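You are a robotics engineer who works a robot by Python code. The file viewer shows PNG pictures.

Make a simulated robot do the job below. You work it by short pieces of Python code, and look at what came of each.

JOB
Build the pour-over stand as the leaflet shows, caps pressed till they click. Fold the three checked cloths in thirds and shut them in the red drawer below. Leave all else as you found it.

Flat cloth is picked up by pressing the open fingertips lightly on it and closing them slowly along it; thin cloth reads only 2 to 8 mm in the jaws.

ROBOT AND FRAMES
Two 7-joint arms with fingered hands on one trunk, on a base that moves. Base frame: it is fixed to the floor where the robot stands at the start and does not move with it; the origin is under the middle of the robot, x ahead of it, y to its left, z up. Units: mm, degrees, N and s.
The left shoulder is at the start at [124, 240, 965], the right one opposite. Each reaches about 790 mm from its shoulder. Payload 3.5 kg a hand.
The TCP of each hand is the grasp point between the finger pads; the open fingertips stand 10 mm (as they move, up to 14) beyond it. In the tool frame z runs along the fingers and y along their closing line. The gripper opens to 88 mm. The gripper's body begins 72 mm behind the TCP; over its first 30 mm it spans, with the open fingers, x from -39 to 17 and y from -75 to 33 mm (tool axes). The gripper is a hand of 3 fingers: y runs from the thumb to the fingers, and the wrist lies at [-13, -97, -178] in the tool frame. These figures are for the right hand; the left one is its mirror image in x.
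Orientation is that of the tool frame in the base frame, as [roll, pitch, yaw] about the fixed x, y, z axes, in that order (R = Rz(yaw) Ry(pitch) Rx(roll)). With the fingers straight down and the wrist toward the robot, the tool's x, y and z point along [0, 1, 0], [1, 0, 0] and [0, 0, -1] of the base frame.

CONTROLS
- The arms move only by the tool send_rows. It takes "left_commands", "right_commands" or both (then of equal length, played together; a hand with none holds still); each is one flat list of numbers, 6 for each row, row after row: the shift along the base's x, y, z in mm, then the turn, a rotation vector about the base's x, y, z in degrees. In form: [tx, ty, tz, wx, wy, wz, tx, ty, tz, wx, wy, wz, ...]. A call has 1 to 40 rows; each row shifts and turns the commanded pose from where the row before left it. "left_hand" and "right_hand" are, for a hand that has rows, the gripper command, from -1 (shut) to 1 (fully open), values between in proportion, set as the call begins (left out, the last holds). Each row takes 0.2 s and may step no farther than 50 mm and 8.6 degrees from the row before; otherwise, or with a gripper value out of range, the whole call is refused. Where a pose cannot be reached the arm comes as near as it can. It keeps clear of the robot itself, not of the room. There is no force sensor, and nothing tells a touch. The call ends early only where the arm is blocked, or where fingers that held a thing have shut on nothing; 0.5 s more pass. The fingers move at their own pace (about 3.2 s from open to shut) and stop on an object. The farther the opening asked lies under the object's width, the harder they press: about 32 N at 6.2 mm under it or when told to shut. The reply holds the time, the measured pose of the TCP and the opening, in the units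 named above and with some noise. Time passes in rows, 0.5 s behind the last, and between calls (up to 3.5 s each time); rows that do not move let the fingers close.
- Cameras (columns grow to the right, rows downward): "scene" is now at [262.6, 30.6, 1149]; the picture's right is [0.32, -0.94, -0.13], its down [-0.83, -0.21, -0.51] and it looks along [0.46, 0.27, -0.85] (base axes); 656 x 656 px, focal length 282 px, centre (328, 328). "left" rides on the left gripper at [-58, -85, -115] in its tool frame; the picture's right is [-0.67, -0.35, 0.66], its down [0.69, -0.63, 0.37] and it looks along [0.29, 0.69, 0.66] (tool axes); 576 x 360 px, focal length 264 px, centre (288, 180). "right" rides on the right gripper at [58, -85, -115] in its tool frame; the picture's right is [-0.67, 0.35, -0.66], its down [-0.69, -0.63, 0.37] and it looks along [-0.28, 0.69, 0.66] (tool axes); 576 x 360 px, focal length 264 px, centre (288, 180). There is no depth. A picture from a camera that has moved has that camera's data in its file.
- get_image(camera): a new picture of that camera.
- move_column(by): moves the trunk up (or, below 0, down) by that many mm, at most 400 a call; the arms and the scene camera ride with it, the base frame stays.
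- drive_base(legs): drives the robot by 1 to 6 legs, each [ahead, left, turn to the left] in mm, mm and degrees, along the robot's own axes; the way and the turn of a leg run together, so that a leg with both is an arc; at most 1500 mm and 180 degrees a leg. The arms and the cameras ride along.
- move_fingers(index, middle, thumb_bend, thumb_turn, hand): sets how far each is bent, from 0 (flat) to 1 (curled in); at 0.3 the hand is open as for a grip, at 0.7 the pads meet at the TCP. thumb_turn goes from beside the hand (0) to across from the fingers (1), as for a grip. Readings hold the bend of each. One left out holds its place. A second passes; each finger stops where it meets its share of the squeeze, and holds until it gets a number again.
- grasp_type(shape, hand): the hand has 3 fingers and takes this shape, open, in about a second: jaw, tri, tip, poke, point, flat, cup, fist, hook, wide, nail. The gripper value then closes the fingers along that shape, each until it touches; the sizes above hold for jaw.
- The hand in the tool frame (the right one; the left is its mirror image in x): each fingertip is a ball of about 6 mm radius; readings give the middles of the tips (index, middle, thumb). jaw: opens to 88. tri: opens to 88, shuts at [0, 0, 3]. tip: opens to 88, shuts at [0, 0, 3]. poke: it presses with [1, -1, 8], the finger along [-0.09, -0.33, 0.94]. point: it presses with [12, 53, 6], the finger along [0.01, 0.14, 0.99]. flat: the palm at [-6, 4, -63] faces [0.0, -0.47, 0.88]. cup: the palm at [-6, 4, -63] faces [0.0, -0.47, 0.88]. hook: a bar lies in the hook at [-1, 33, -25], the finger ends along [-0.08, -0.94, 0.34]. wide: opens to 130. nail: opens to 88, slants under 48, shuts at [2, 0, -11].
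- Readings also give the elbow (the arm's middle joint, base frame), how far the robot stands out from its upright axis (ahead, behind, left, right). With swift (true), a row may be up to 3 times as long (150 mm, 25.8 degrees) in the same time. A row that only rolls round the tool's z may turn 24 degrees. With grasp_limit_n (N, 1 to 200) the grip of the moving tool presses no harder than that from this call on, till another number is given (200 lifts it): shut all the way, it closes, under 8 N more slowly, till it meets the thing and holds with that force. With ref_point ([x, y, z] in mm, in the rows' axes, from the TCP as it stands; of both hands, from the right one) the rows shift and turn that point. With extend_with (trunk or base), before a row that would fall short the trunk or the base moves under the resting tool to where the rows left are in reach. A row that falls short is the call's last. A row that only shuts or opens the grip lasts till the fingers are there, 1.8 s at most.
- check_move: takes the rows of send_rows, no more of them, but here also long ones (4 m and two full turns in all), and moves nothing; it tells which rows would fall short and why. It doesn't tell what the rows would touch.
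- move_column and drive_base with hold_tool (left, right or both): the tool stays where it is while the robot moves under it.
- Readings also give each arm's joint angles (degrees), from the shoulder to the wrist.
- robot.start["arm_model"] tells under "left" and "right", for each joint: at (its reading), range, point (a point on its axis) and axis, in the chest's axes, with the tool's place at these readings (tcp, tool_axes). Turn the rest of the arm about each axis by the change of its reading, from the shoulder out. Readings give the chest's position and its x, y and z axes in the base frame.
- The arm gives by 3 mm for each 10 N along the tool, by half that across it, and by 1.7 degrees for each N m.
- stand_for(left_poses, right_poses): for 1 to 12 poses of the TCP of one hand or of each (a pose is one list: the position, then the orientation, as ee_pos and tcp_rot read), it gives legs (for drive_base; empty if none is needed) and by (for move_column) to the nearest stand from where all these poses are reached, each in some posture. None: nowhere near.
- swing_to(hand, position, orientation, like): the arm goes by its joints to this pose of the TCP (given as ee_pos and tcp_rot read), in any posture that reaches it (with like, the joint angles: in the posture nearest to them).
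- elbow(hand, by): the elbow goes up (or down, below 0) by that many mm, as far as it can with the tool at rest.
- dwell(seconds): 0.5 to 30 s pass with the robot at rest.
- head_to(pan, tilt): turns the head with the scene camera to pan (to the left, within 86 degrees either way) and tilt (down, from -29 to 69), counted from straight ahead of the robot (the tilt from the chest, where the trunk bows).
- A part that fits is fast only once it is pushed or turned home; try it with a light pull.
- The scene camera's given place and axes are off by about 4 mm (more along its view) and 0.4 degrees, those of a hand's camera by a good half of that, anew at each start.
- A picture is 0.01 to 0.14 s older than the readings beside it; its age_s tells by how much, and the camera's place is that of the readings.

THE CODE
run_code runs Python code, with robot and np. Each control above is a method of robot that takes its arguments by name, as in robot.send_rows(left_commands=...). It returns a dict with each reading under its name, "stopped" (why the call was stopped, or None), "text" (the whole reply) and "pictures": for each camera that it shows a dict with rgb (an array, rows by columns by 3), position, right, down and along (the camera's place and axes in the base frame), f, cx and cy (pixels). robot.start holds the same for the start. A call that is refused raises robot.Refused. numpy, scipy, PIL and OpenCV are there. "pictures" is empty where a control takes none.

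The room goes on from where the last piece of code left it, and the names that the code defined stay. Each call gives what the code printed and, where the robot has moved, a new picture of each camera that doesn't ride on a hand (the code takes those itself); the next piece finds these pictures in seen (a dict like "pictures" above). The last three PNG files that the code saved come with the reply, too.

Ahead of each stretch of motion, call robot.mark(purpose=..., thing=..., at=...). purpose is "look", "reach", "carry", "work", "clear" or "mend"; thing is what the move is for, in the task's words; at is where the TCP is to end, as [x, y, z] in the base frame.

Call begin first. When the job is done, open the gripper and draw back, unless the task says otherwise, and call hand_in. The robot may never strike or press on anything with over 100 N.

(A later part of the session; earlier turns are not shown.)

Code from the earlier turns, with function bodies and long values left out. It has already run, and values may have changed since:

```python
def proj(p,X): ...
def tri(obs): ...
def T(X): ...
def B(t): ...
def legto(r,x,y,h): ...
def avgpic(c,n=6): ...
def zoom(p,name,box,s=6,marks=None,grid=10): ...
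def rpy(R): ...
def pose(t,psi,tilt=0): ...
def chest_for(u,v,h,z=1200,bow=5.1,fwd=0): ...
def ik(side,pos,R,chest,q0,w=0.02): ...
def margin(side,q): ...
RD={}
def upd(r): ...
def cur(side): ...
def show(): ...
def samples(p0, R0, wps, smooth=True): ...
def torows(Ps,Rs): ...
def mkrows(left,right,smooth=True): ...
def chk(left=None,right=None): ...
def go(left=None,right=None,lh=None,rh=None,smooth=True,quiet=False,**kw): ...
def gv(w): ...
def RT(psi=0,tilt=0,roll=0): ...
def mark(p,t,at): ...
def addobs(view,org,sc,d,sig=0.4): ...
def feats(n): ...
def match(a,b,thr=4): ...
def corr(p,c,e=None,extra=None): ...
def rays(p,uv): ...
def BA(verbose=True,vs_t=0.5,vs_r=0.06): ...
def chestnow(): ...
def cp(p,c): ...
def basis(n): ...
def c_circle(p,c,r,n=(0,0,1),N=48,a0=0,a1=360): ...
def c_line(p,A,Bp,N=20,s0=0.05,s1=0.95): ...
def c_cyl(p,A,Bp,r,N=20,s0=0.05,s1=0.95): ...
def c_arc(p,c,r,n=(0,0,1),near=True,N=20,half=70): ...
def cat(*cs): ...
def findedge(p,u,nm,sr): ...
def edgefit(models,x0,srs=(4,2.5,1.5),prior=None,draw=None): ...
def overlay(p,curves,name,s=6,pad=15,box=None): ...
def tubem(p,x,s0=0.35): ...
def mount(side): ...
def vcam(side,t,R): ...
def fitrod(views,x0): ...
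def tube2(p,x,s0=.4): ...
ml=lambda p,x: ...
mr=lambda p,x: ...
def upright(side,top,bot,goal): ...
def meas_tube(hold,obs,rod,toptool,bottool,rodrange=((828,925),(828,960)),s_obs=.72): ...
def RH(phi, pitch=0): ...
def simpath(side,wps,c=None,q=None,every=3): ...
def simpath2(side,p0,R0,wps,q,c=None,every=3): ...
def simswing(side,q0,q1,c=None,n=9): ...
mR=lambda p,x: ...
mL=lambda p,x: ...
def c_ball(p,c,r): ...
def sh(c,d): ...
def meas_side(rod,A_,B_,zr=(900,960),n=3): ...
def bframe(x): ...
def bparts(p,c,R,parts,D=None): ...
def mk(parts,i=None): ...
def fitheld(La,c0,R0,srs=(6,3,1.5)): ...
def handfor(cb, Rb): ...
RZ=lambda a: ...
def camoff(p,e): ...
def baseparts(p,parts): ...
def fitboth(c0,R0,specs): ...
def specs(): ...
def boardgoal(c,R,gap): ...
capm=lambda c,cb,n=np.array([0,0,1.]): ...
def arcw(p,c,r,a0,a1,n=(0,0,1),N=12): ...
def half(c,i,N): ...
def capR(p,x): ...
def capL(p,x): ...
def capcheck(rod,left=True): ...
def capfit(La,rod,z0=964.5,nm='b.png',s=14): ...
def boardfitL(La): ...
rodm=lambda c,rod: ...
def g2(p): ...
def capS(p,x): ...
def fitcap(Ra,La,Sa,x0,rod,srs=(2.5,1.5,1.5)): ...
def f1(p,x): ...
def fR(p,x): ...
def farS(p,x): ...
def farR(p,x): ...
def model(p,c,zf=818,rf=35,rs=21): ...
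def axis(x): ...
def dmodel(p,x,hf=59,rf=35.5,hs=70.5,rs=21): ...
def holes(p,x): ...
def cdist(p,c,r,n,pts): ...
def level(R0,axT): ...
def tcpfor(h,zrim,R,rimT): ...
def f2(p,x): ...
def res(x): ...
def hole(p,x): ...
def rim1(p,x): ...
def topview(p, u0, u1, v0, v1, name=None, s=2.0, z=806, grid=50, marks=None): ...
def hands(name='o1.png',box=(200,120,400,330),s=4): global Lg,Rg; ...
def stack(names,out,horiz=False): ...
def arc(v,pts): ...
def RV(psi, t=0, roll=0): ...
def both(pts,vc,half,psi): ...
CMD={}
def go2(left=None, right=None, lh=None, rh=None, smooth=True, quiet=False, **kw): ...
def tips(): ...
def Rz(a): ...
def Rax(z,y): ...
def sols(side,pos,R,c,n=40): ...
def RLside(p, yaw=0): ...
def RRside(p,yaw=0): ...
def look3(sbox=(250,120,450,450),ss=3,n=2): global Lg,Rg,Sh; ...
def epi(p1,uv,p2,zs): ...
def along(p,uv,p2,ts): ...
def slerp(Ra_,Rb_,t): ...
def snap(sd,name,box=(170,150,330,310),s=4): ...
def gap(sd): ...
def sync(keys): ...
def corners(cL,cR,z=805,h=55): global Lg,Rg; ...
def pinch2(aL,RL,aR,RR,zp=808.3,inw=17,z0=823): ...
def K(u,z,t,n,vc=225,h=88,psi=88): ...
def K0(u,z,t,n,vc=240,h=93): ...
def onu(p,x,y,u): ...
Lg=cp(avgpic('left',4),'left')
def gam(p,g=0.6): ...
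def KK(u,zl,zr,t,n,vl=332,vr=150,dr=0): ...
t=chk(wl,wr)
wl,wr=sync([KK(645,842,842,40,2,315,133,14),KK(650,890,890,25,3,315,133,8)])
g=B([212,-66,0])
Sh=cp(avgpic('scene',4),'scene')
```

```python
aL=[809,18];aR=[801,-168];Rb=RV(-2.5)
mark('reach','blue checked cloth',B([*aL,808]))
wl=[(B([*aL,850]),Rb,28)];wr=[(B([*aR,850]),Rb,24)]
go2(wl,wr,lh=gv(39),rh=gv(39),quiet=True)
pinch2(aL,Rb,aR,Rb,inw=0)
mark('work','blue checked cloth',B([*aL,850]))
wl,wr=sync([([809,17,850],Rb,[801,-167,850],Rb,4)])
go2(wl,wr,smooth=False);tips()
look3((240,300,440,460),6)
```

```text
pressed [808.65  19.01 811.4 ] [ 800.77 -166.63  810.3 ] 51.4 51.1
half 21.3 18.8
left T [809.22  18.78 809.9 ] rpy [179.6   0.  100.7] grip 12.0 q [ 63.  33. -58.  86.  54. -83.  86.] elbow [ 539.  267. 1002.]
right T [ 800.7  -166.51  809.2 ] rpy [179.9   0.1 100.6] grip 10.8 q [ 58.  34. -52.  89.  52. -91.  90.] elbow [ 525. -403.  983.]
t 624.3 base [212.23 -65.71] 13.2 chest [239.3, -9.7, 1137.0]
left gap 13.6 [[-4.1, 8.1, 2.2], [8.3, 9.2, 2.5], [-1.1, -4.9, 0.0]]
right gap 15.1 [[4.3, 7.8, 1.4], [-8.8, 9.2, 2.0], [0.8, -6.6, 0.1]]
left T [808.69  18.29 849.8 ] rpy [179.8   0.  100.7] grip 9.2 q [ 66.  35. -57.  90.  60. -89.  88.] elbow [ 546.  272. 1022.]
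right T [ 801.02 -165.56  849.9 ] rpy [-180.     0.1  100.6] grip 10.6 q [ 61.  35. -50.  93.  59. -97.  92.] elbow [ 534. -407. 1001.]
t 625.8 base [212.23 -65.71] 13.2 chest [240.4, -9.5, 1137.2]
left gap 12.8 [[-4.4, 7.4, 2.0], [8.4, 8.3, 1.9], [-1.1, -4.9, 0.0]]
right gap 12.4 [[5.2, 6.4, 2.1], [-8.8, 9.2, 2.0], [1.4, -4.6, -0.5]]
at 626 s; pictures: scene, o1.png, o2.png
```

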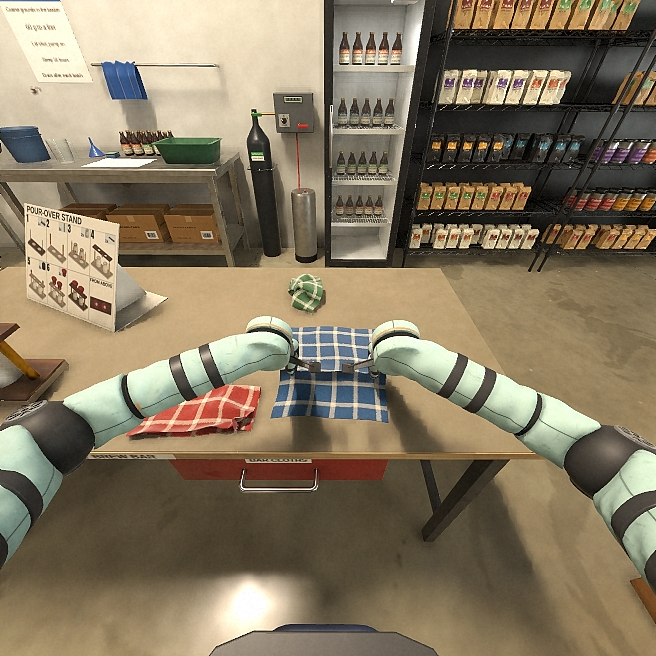

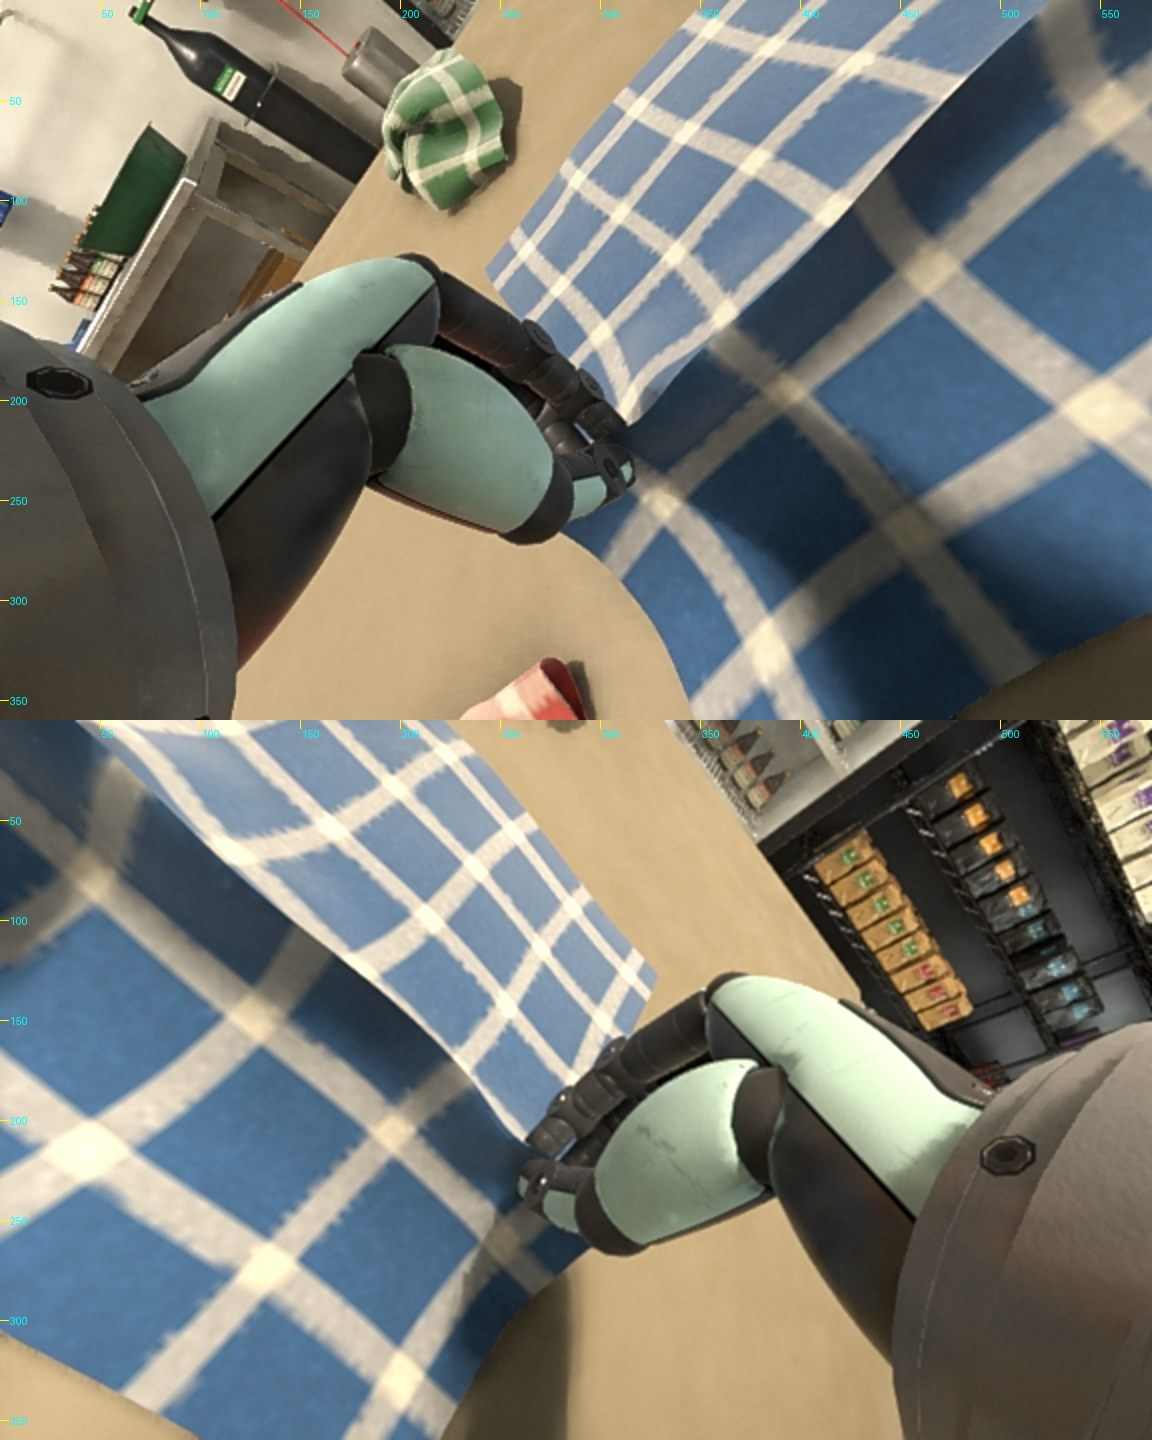

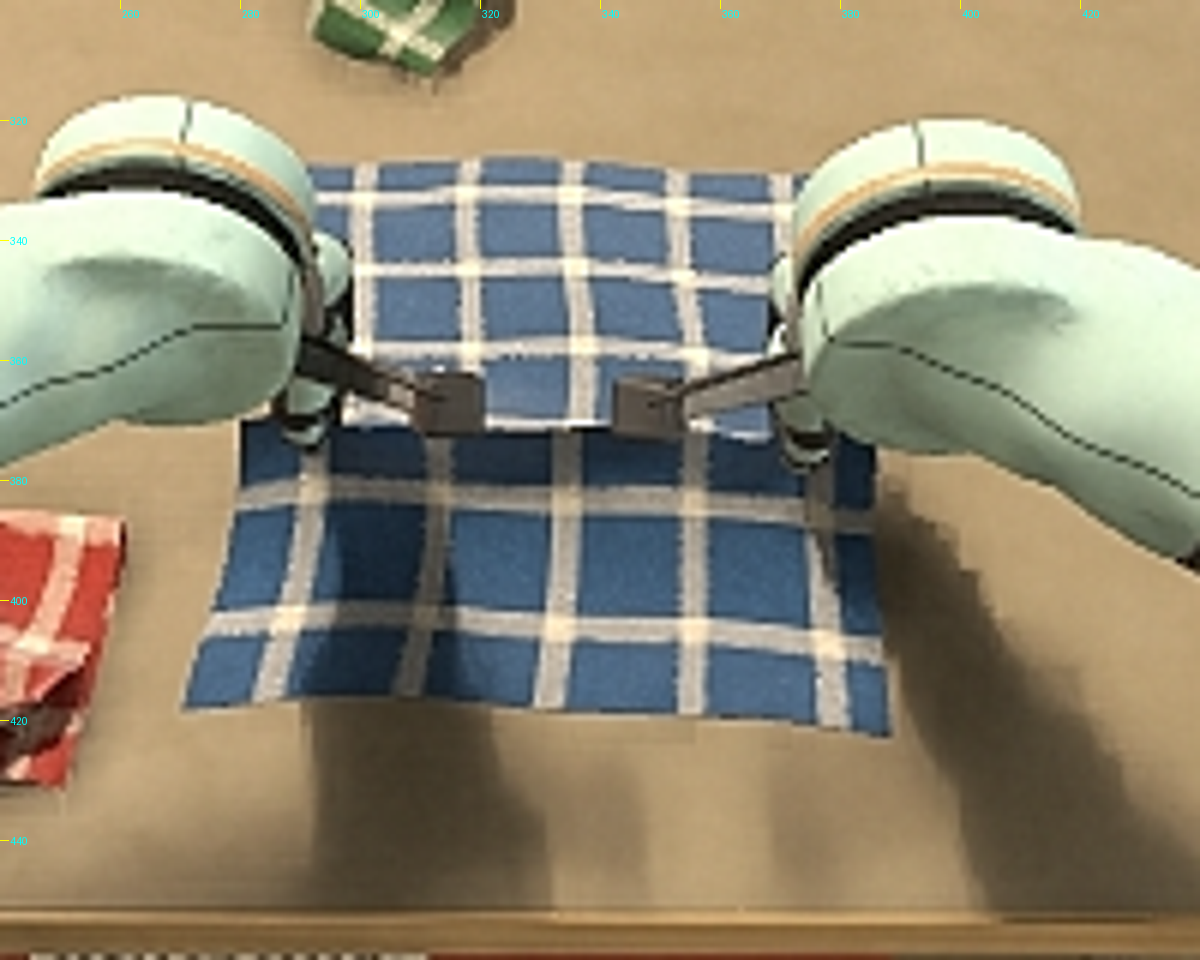

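```python
mark('work','blue checked cloth',B([685,17,1060]))
wl,wr=sync([([800,17,930],Rb,[794,-167,930],Rb,3),([755,17,1015],RV(-1),[753,-167,1015],RV(-1),4),([700,17,1055],RV(0),[700,-167,1055],RV(0),3),([684,17,1060],RV(0),[684,-167,1060],RV(0),2)])
t=chk(wl,wr)
if 'every row' in t:
    go2(wl,wr,smooth=False);tips()
    look3((220,300,440,460),6,n=3)
```

```text
12 every row is in reach
left fingertips at the last pose, as now bent (base frame): [[671.0, 168.0, 1058.0], [669.0, 182.0, 1058.0], [658.0, 169.0, 1060.0]]
right fingertips at the last pose, as now bent (base frame): [[710.0, -2.0, 1058.0], [715.0, -15.0, 1058.0], [699.0, -8.0, 1060.0]]
left T [ 683.86   18.38 1059.  ] rpy [179.8  -0.1 102.9] grip 4.4 q [  91.   52.  -55.  122.  107. -124.  126.] elbow [ 557.  310. 1173.]
right T [ 684.55 -166.18 1059.2 ] rpy [-179.8    0.4  102.9] grip 10.3 q [  85.   53.  -48.  123.  109. -131.  126.] elbow [ 553. -448. 1150.]
t 628.8 base [212.23 -65.71] 13.2 chest [240.0, -9.6, 1137.2]
left gap 11.1 [[-5.7, 6.3, 3.5], [8.6, 6.1, 2.6], [0.7, -4.9, 0.5]]
right gap 13.0 [[5.2, 6.4, 2.1], [-8.8, 9.2, 2.0], [0.5, -5.2, 0.3]]
at 630 s; pictures: scene, o1.png, o2.png
```

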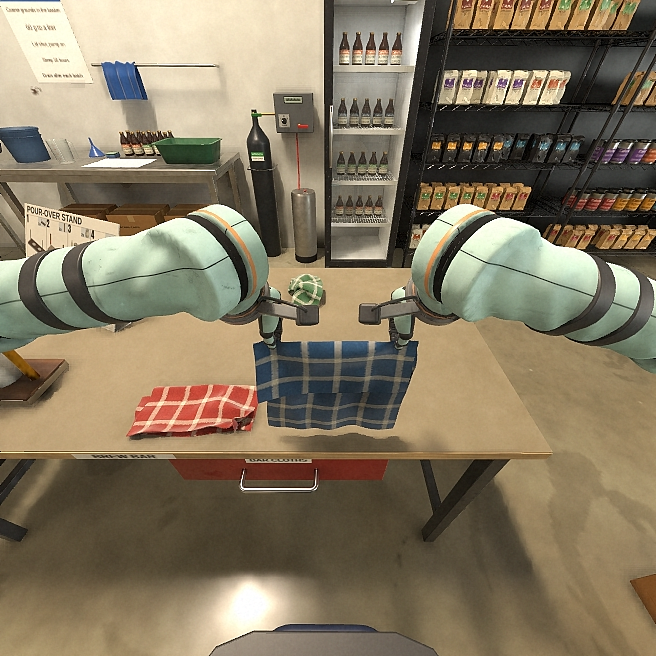

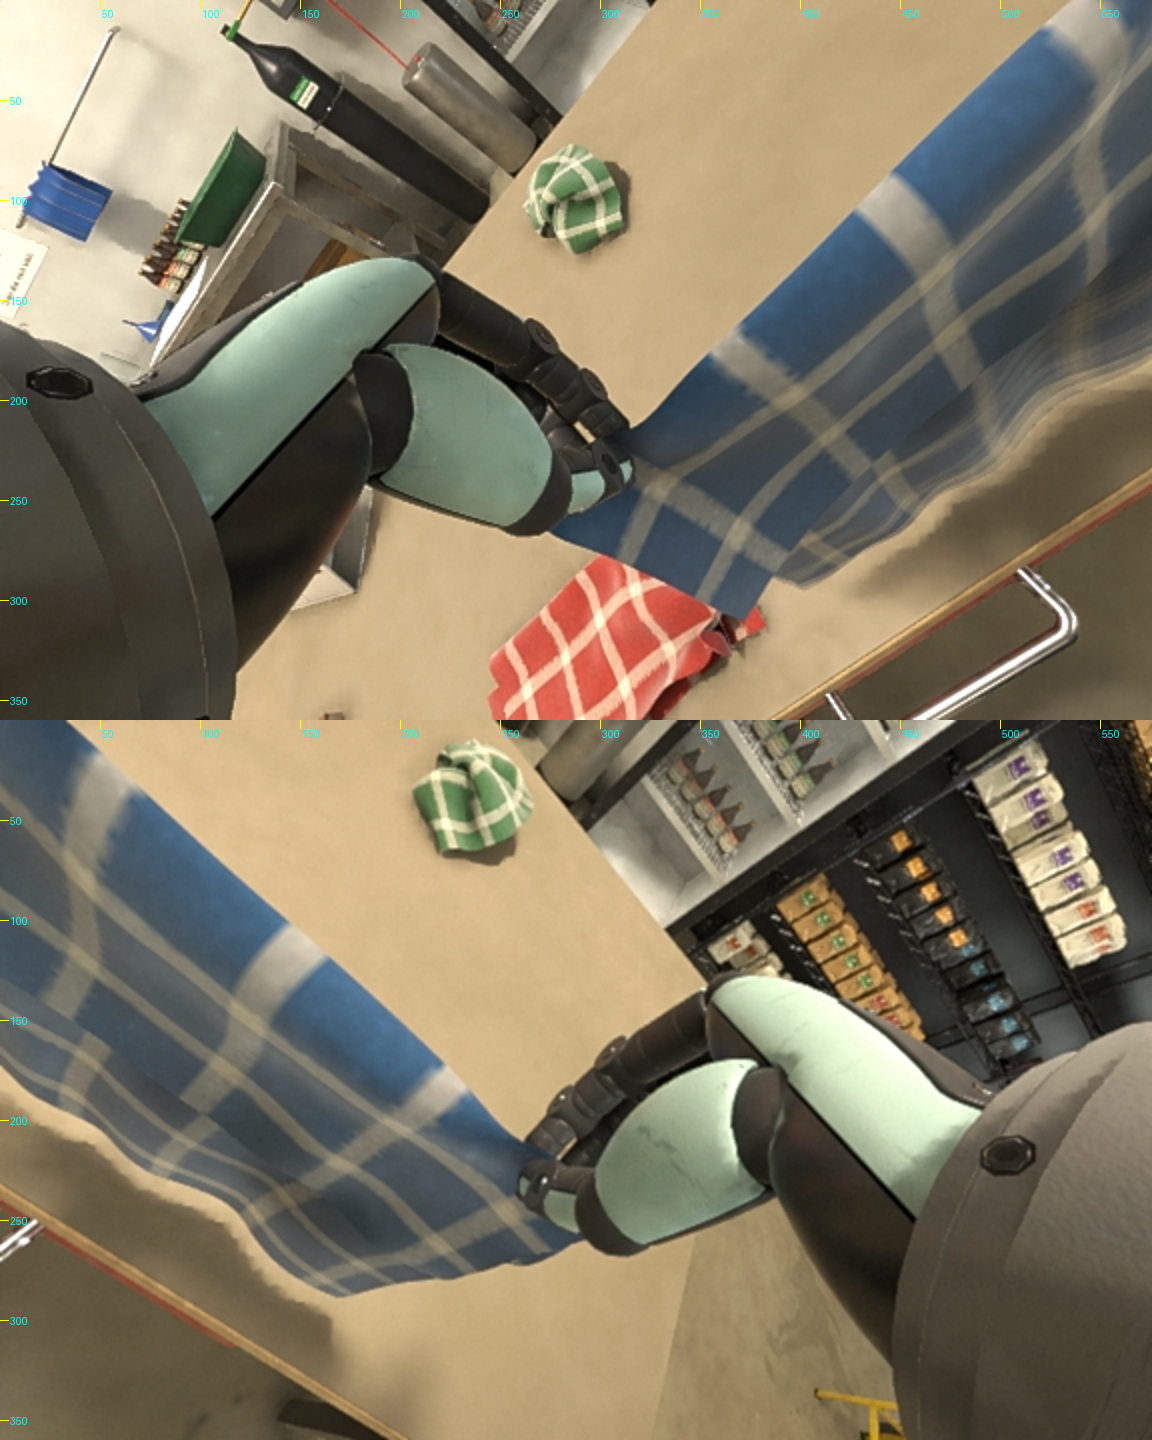

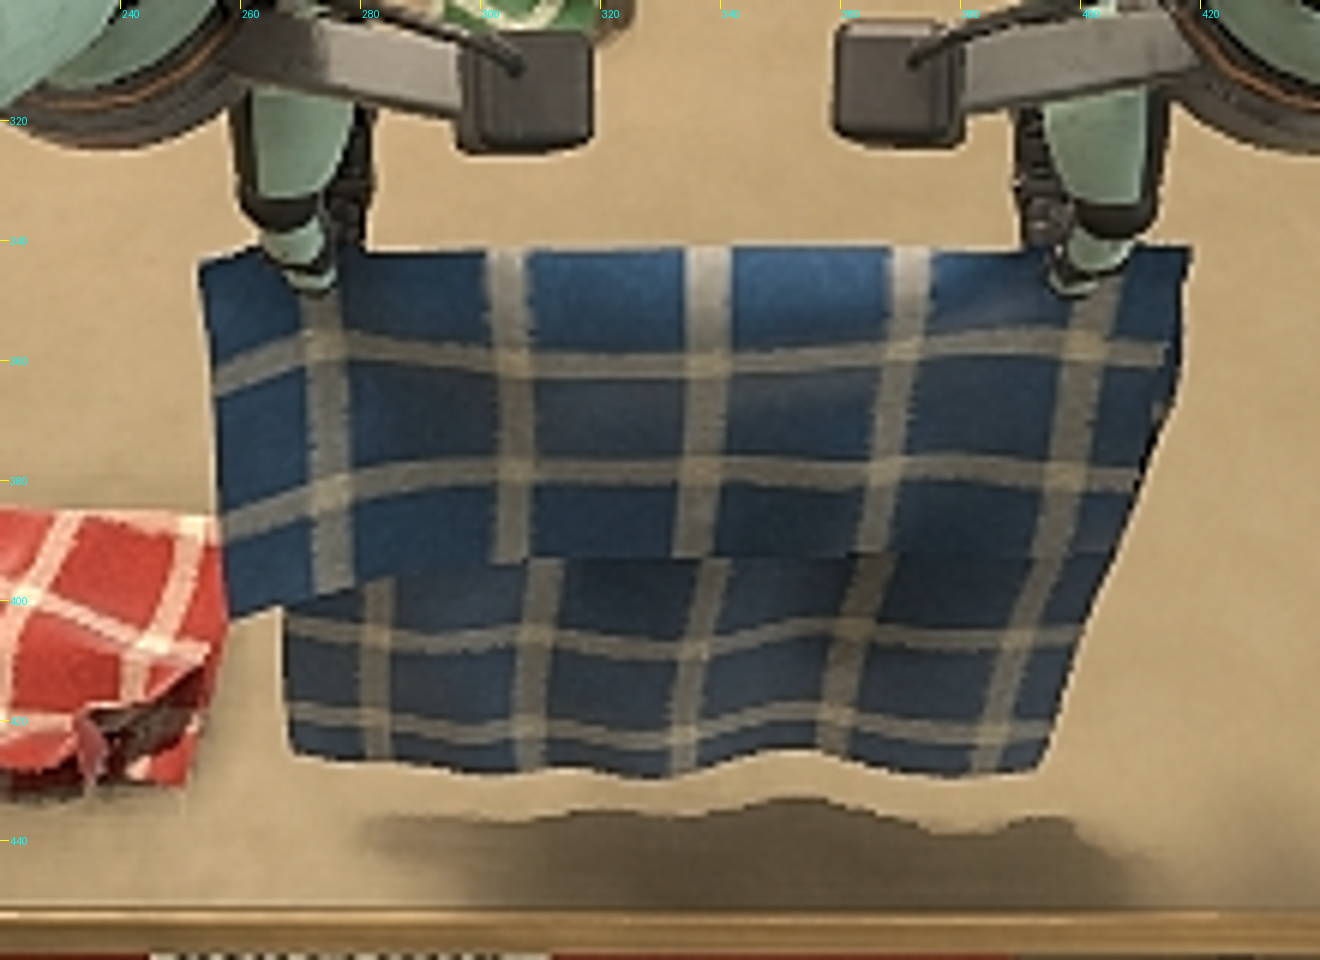

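```python
X,e=tri([(Sh,268.5,425.5),(Lg,402,294)]);print(T(X).round(0),e)
X,e=tri([(Sh,258,403),(Lg,373,311)]);print(T(X).round(0),e)
mark('work','blue checked cloth',B([803,17,936]))
def KB(u,z,t,n,vl=17,vr=-167,dr=0): return ([u,vl,z],RV(0,t),[u+dr,vr,z],RV(0,t),n)
wl,wr=sync([KB(688,1040,0,2),KB(720,1014,4,3),KB(803,936,25,8)])
go2(wl,wr,smooth=False);tips()
look3((220,320,440,470),6,n=2)
topview(Sh,620,900,-260,160,'o3.png',s=3,z=805,grid=25)
```

```text
[685.  56. 826.] [[0.2, 0.1], [-0.4, 0.2]]
[658.  54. 943.] [[0.2, 0.1], [-0.3, 0.1]]
left T [802.65  18.36 934.4 ] rpy [155.    0.1 103.1] grip 4.4 q [ 68.  42. -62. 109.  40. -96. 108.] elbow [ 542.  302. 1043.]
right T [ 803.05 -165.21  935.4 ] rpy [155.    0.4 103.1] grip 10.3 q [ 61.  42. -53. 111.  38. -96. 101.] elbow [ 526. -440. 1016.]
t 633.2 base [212.23 -65.71] 13.2 chest [240.0, -9.5, 1137.1]
left gap 11.1 [[-5.7, 6.3, 3.5], [8.6, 6.1, 2.6], [0.7, -4.9, 0.5]]
right gap 13.0 [[5.2, 6.4, 2.1], [-8.8, 9.2, 2.0], [0.5, -5.2, 0.3]]
at 634 s; pictures: scene, o1.png, o2.png, o3.png
```

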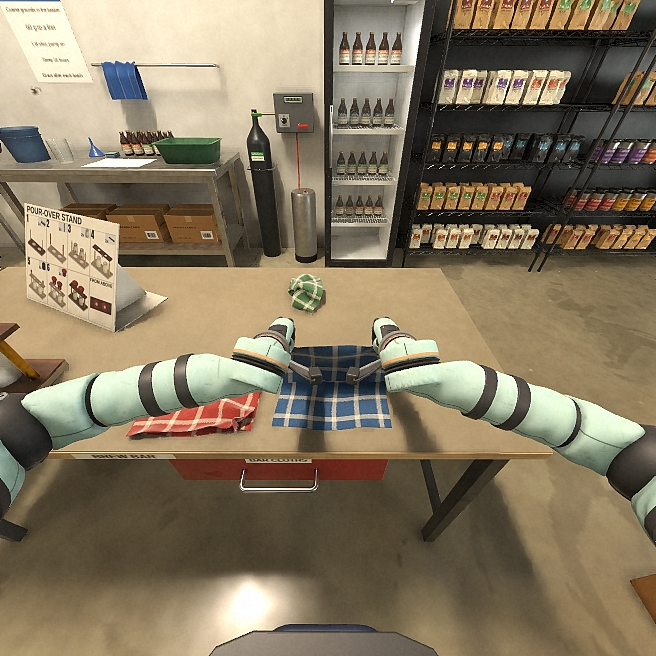

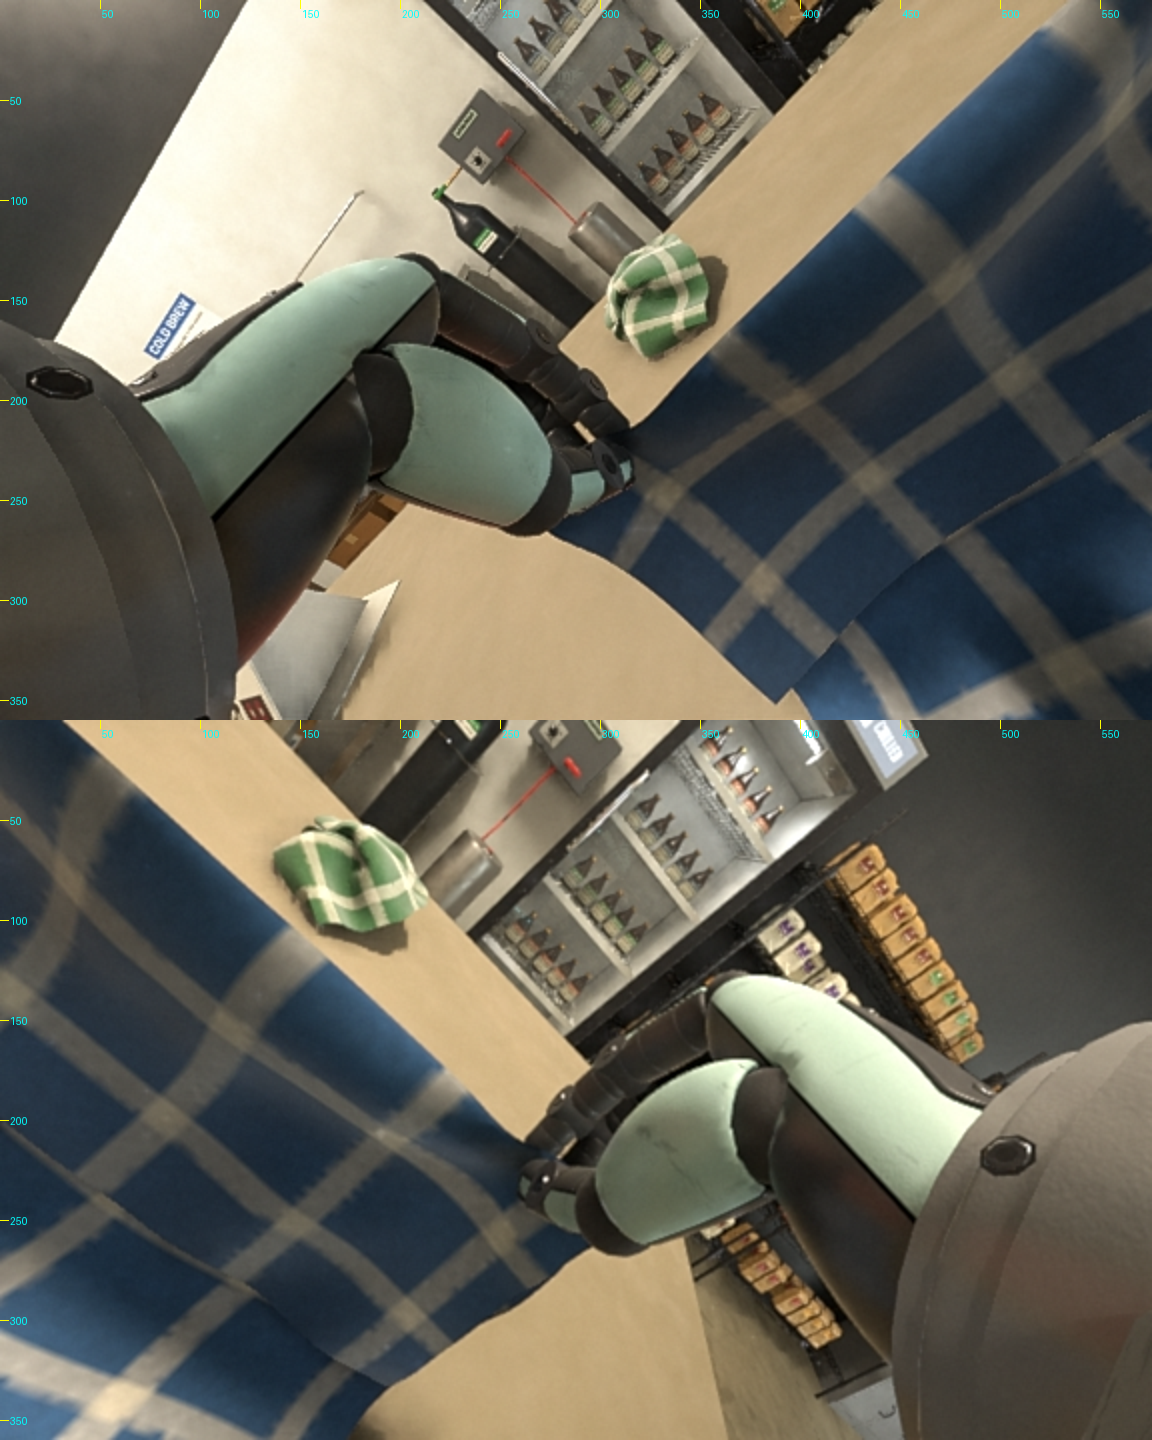

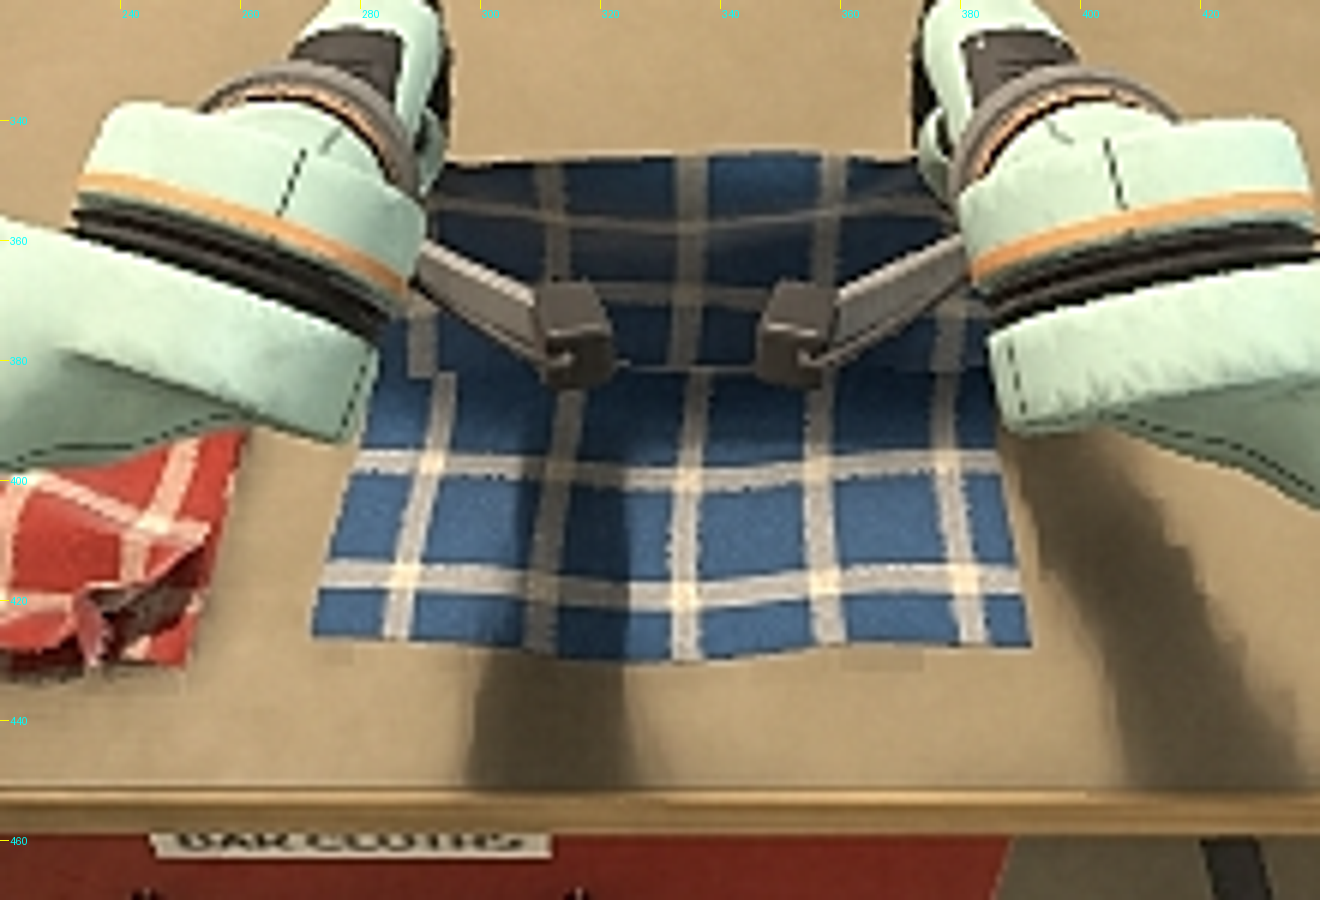

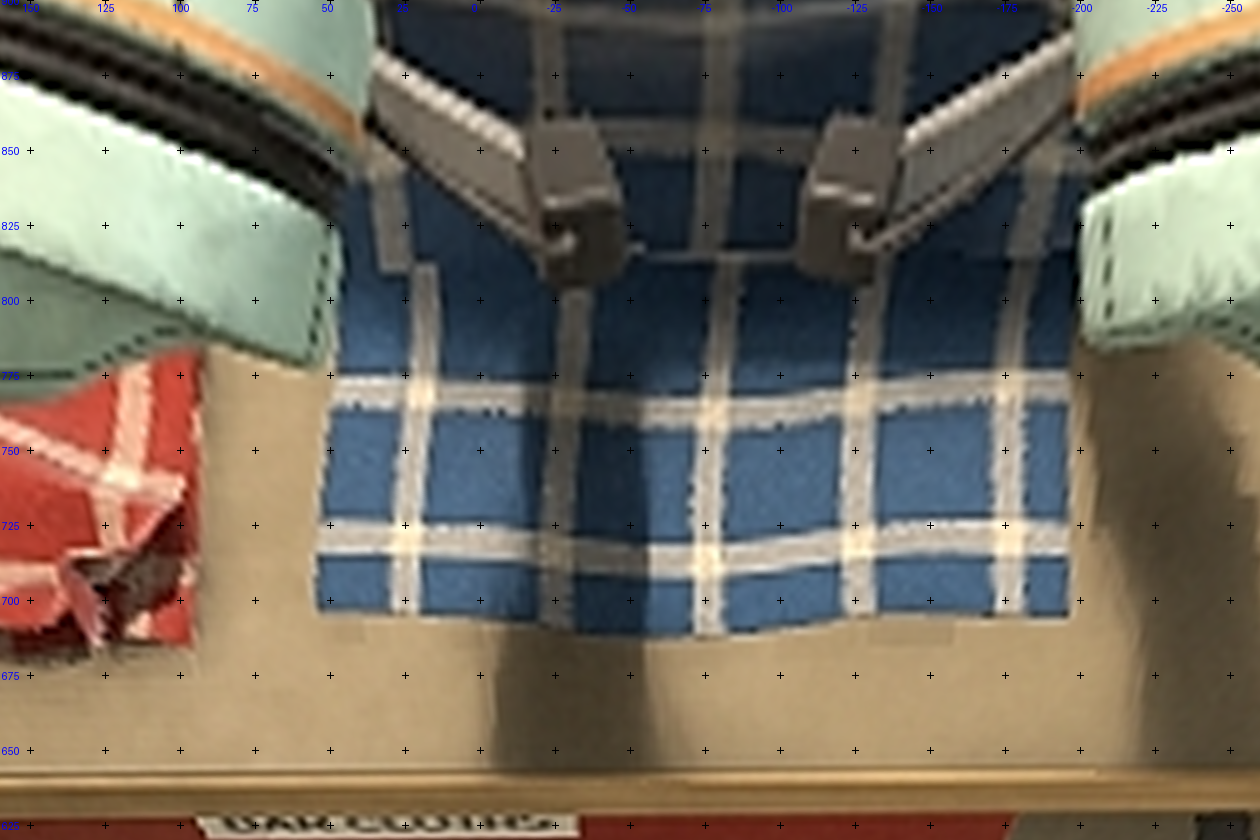

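```python
G1L=cp(avgpic('left',5),'left');G1R=cp(avgpic('right',5),'right')
mark('work','blue checked cloth',B([690,18,824]))
wl,wr=sync([KB(803,922,30,2),KB(748,872,37,5),KB(700,832,40,5,18,-166),KB(689,824,40,2,18,-166)])
go2(wl,wr,smooth=False,quiet=True);tips()
look3((220,340,440,490),6,n=2)
topview(Sh,620,900,-260,160,'o3.png',s=3,z=812,grid=25)
```

```text
left gap 11.1 [[-5.7, 6.3, 3.5], [8.6, 6.1, 2.6], [0.7, -4.9, 0.5]]
right gap 13.0 [[5.2, 6.4, 2.1], [-8.8, 9.2, 2.0], [0.5, -5.2, 0.3]]
at 637 s; pictures: scene, o1.png, o2.png, o3.png
```

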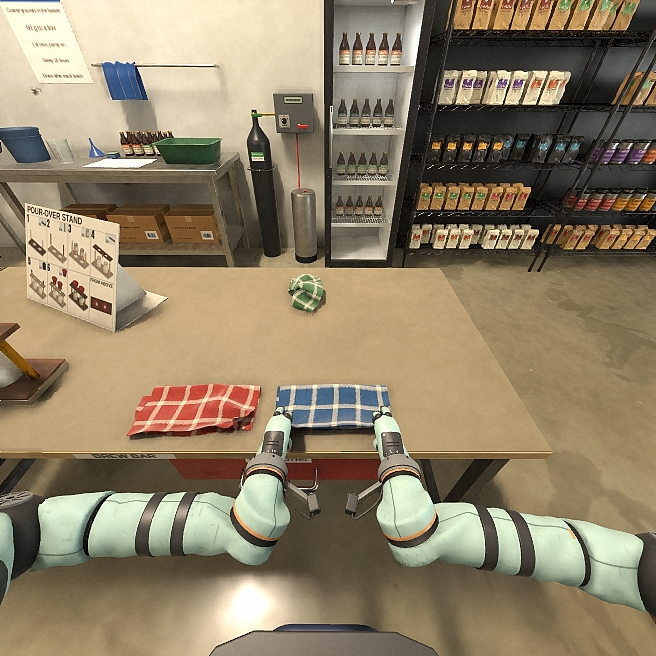

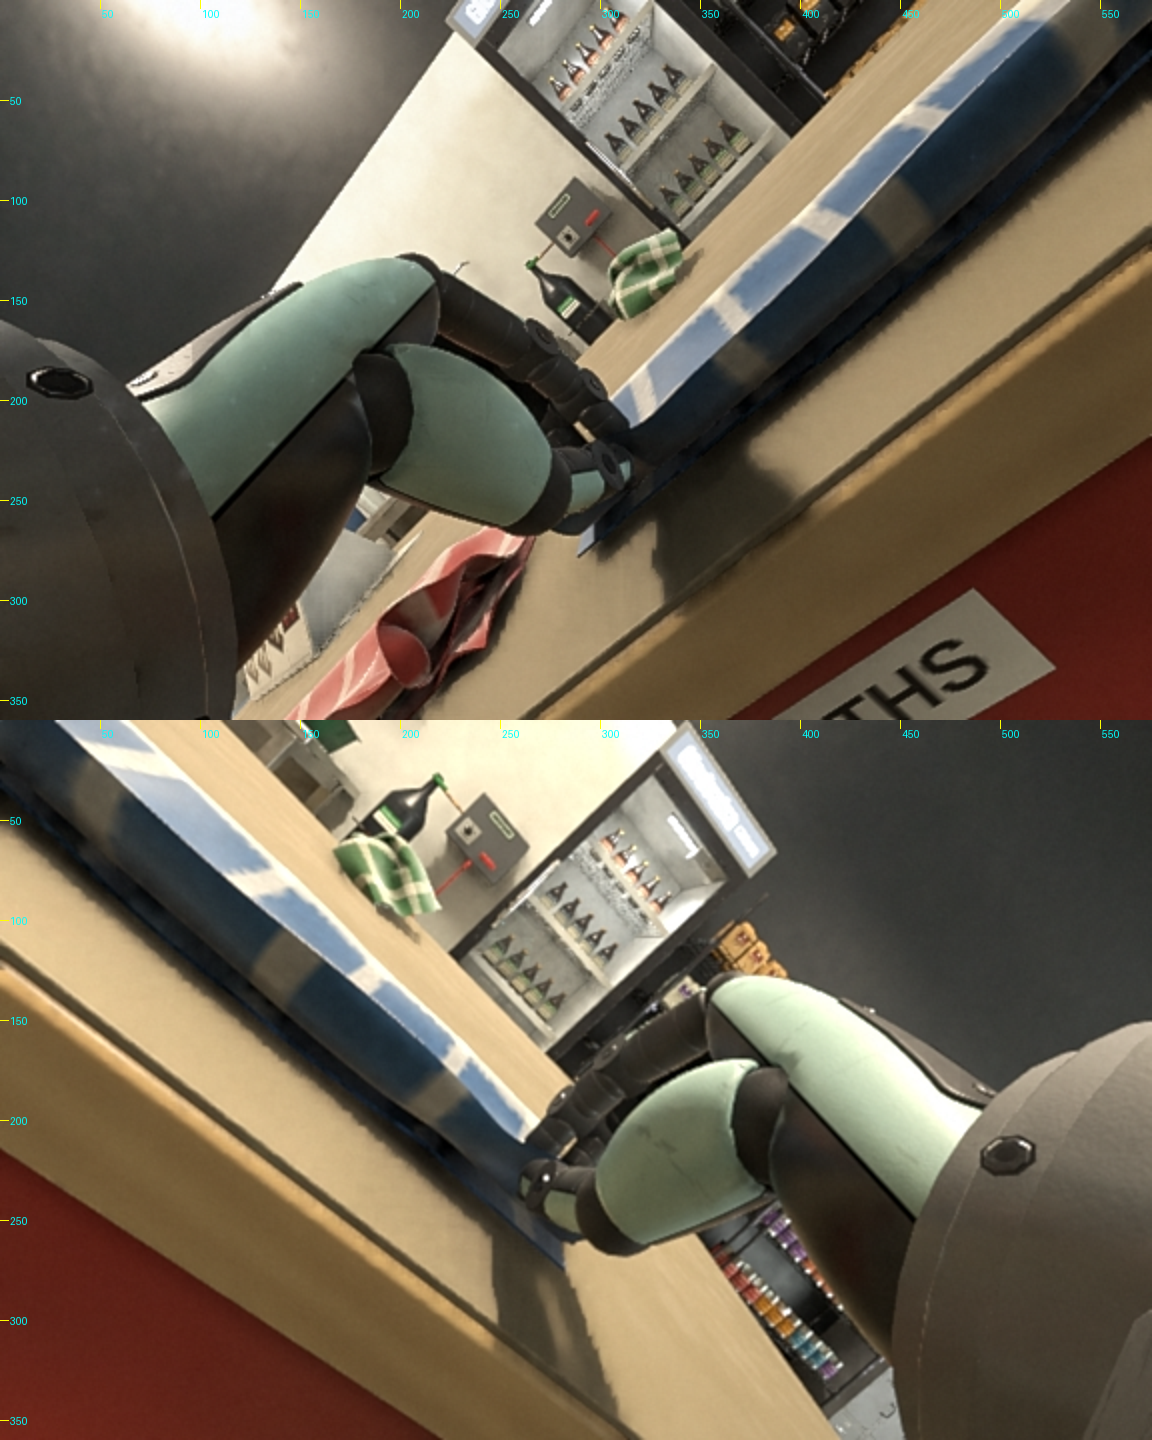

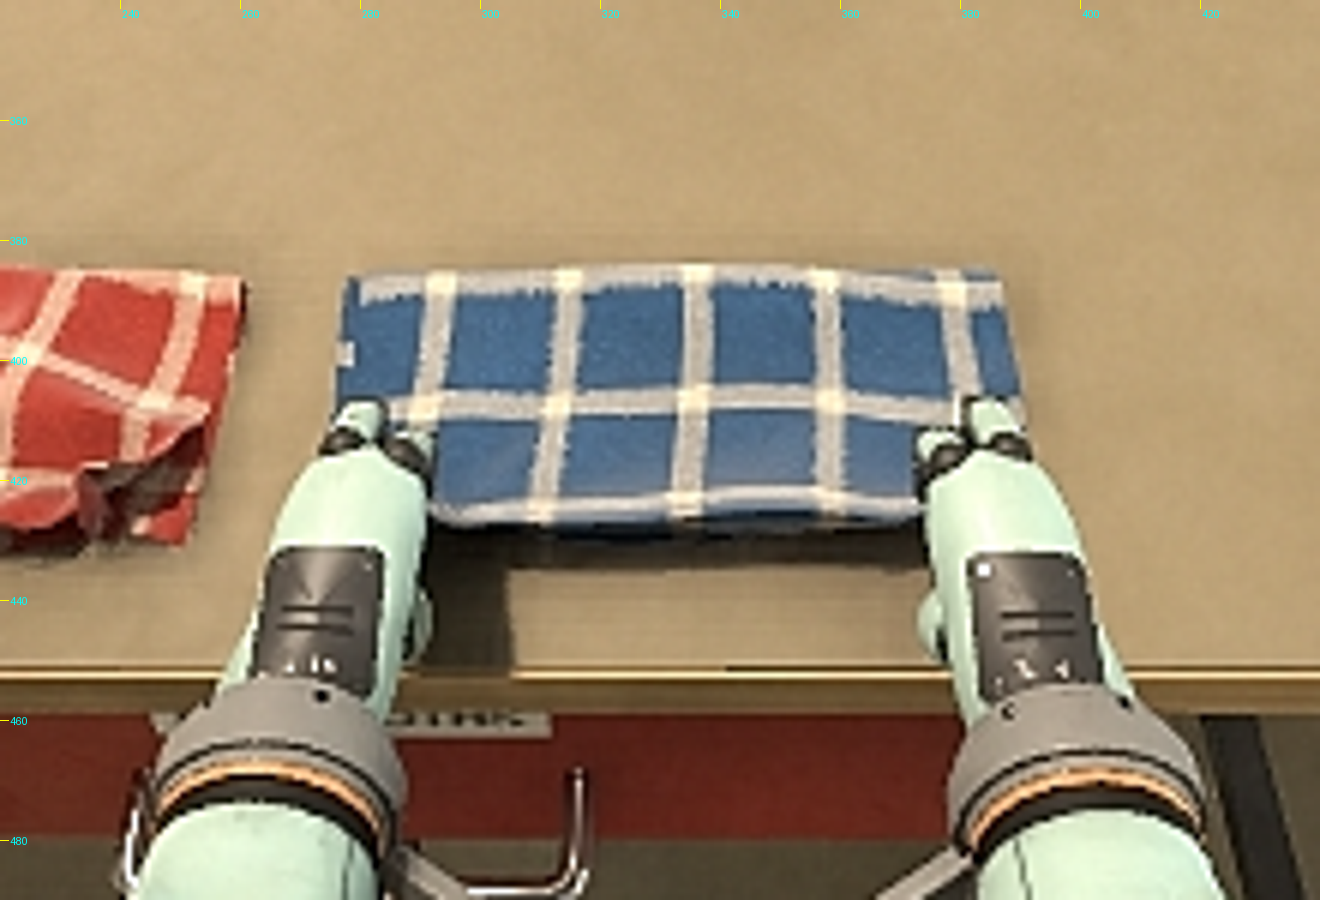

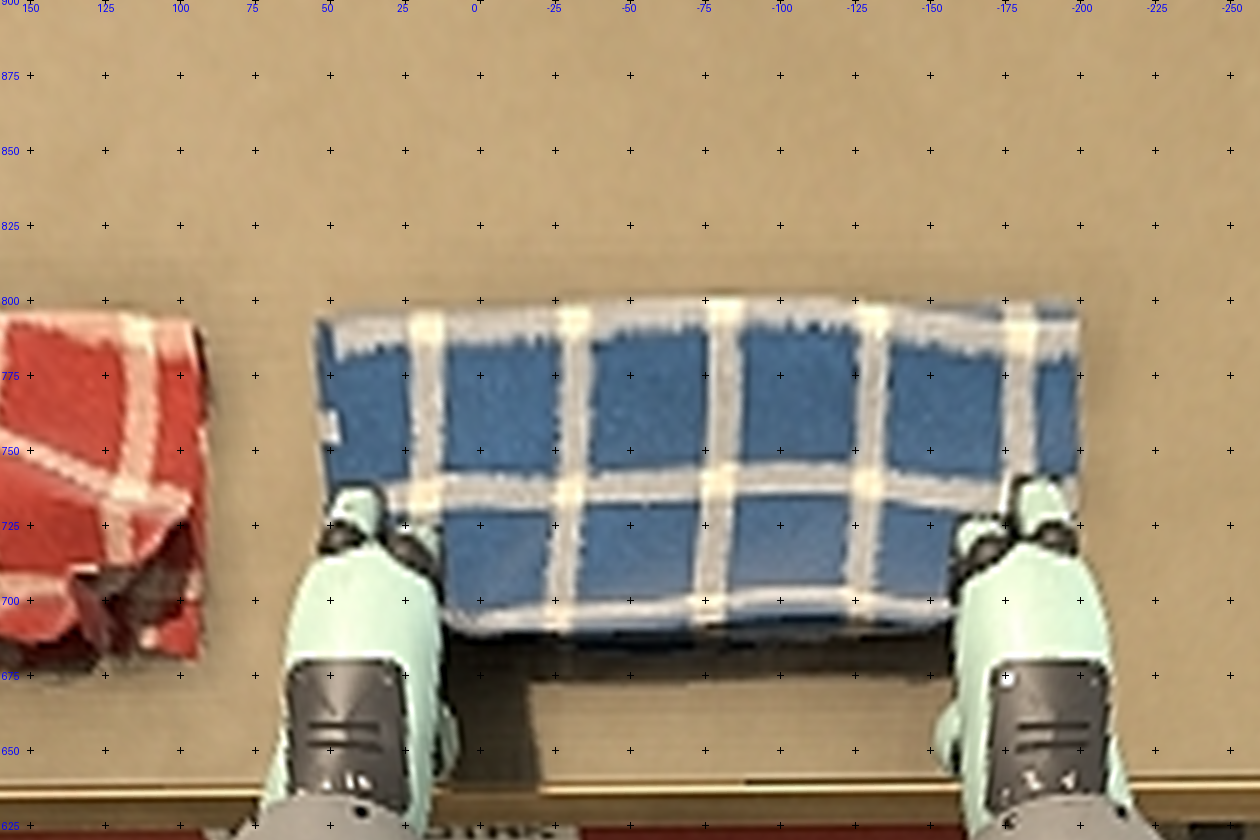

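```python
G2L=cp(avgpic('left',4),'left');G2R=cp(avgpic('right',4),'right')
mark('clear','blue checked cloth',B([665,18,900]))
wl,wr=sync([KB(687,826,40,3,18,-166),KB(682,828,40,2,18,-166)])
go2(wl,wr,lh=gv(26),rh=gv(26),smooth=False,quiet=True)
wl,wr=sync([KB(655,842,40,2,18,-166),KB(670,900,30,3,18,-166)])
go2(wl,wr,smooth=False)
Sh=cp(avgpic('scene',8),'scene');G3L=cp(avgpic('left',4),'left');G3R=cp(avgpic('right',4),'right');G3S=Sh
def around(p,X,name,h,s,**k):
    x,y=proj(p,X).astype(int);zoom(p,name,(x-h,y-h,x+h,y+h),s,**k)
Xg=B([1160,0,830])
around(G1L,Xg,'a.png',45,9);around(G1R,Xg,'b.png',45,9);stack(['a.png','b.png'],'o1.png',True)
around(G3L,Xg,'a.png',40,10);around(G3R,Xg,'b.png',40,10);stack(['a.png','b.png'],'o2.png',True)
around(Sh,Xg,'a.png',30,14);topview(Sh,640,840,-230,400,'b.png',s=1.3,z=812,grid=50);stack(['a.png','b.png'],'o3.png')
```

```text
left T [669.83  19.39 898.9 ] rpy [150.    0.3 102.8] grip 25.5 q [  46.   38.  -61.  133.   24. -118.  115.] elbow [471. 313. 945.]
right T [ 669.76 -164.89  898.9 ] rpy [150.    0.1 102.9] grip 26.0 q [  38.   38.  -54.  135.   20. -113.  106.] elbow [ 444. -448.  926.]
t 640.1 base [212.13 -65.69] 13.2 chest [239.1, -9.7, 1137.2]
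at 640 s; pictures: scene, o1.png, o2.png, o3.png
```

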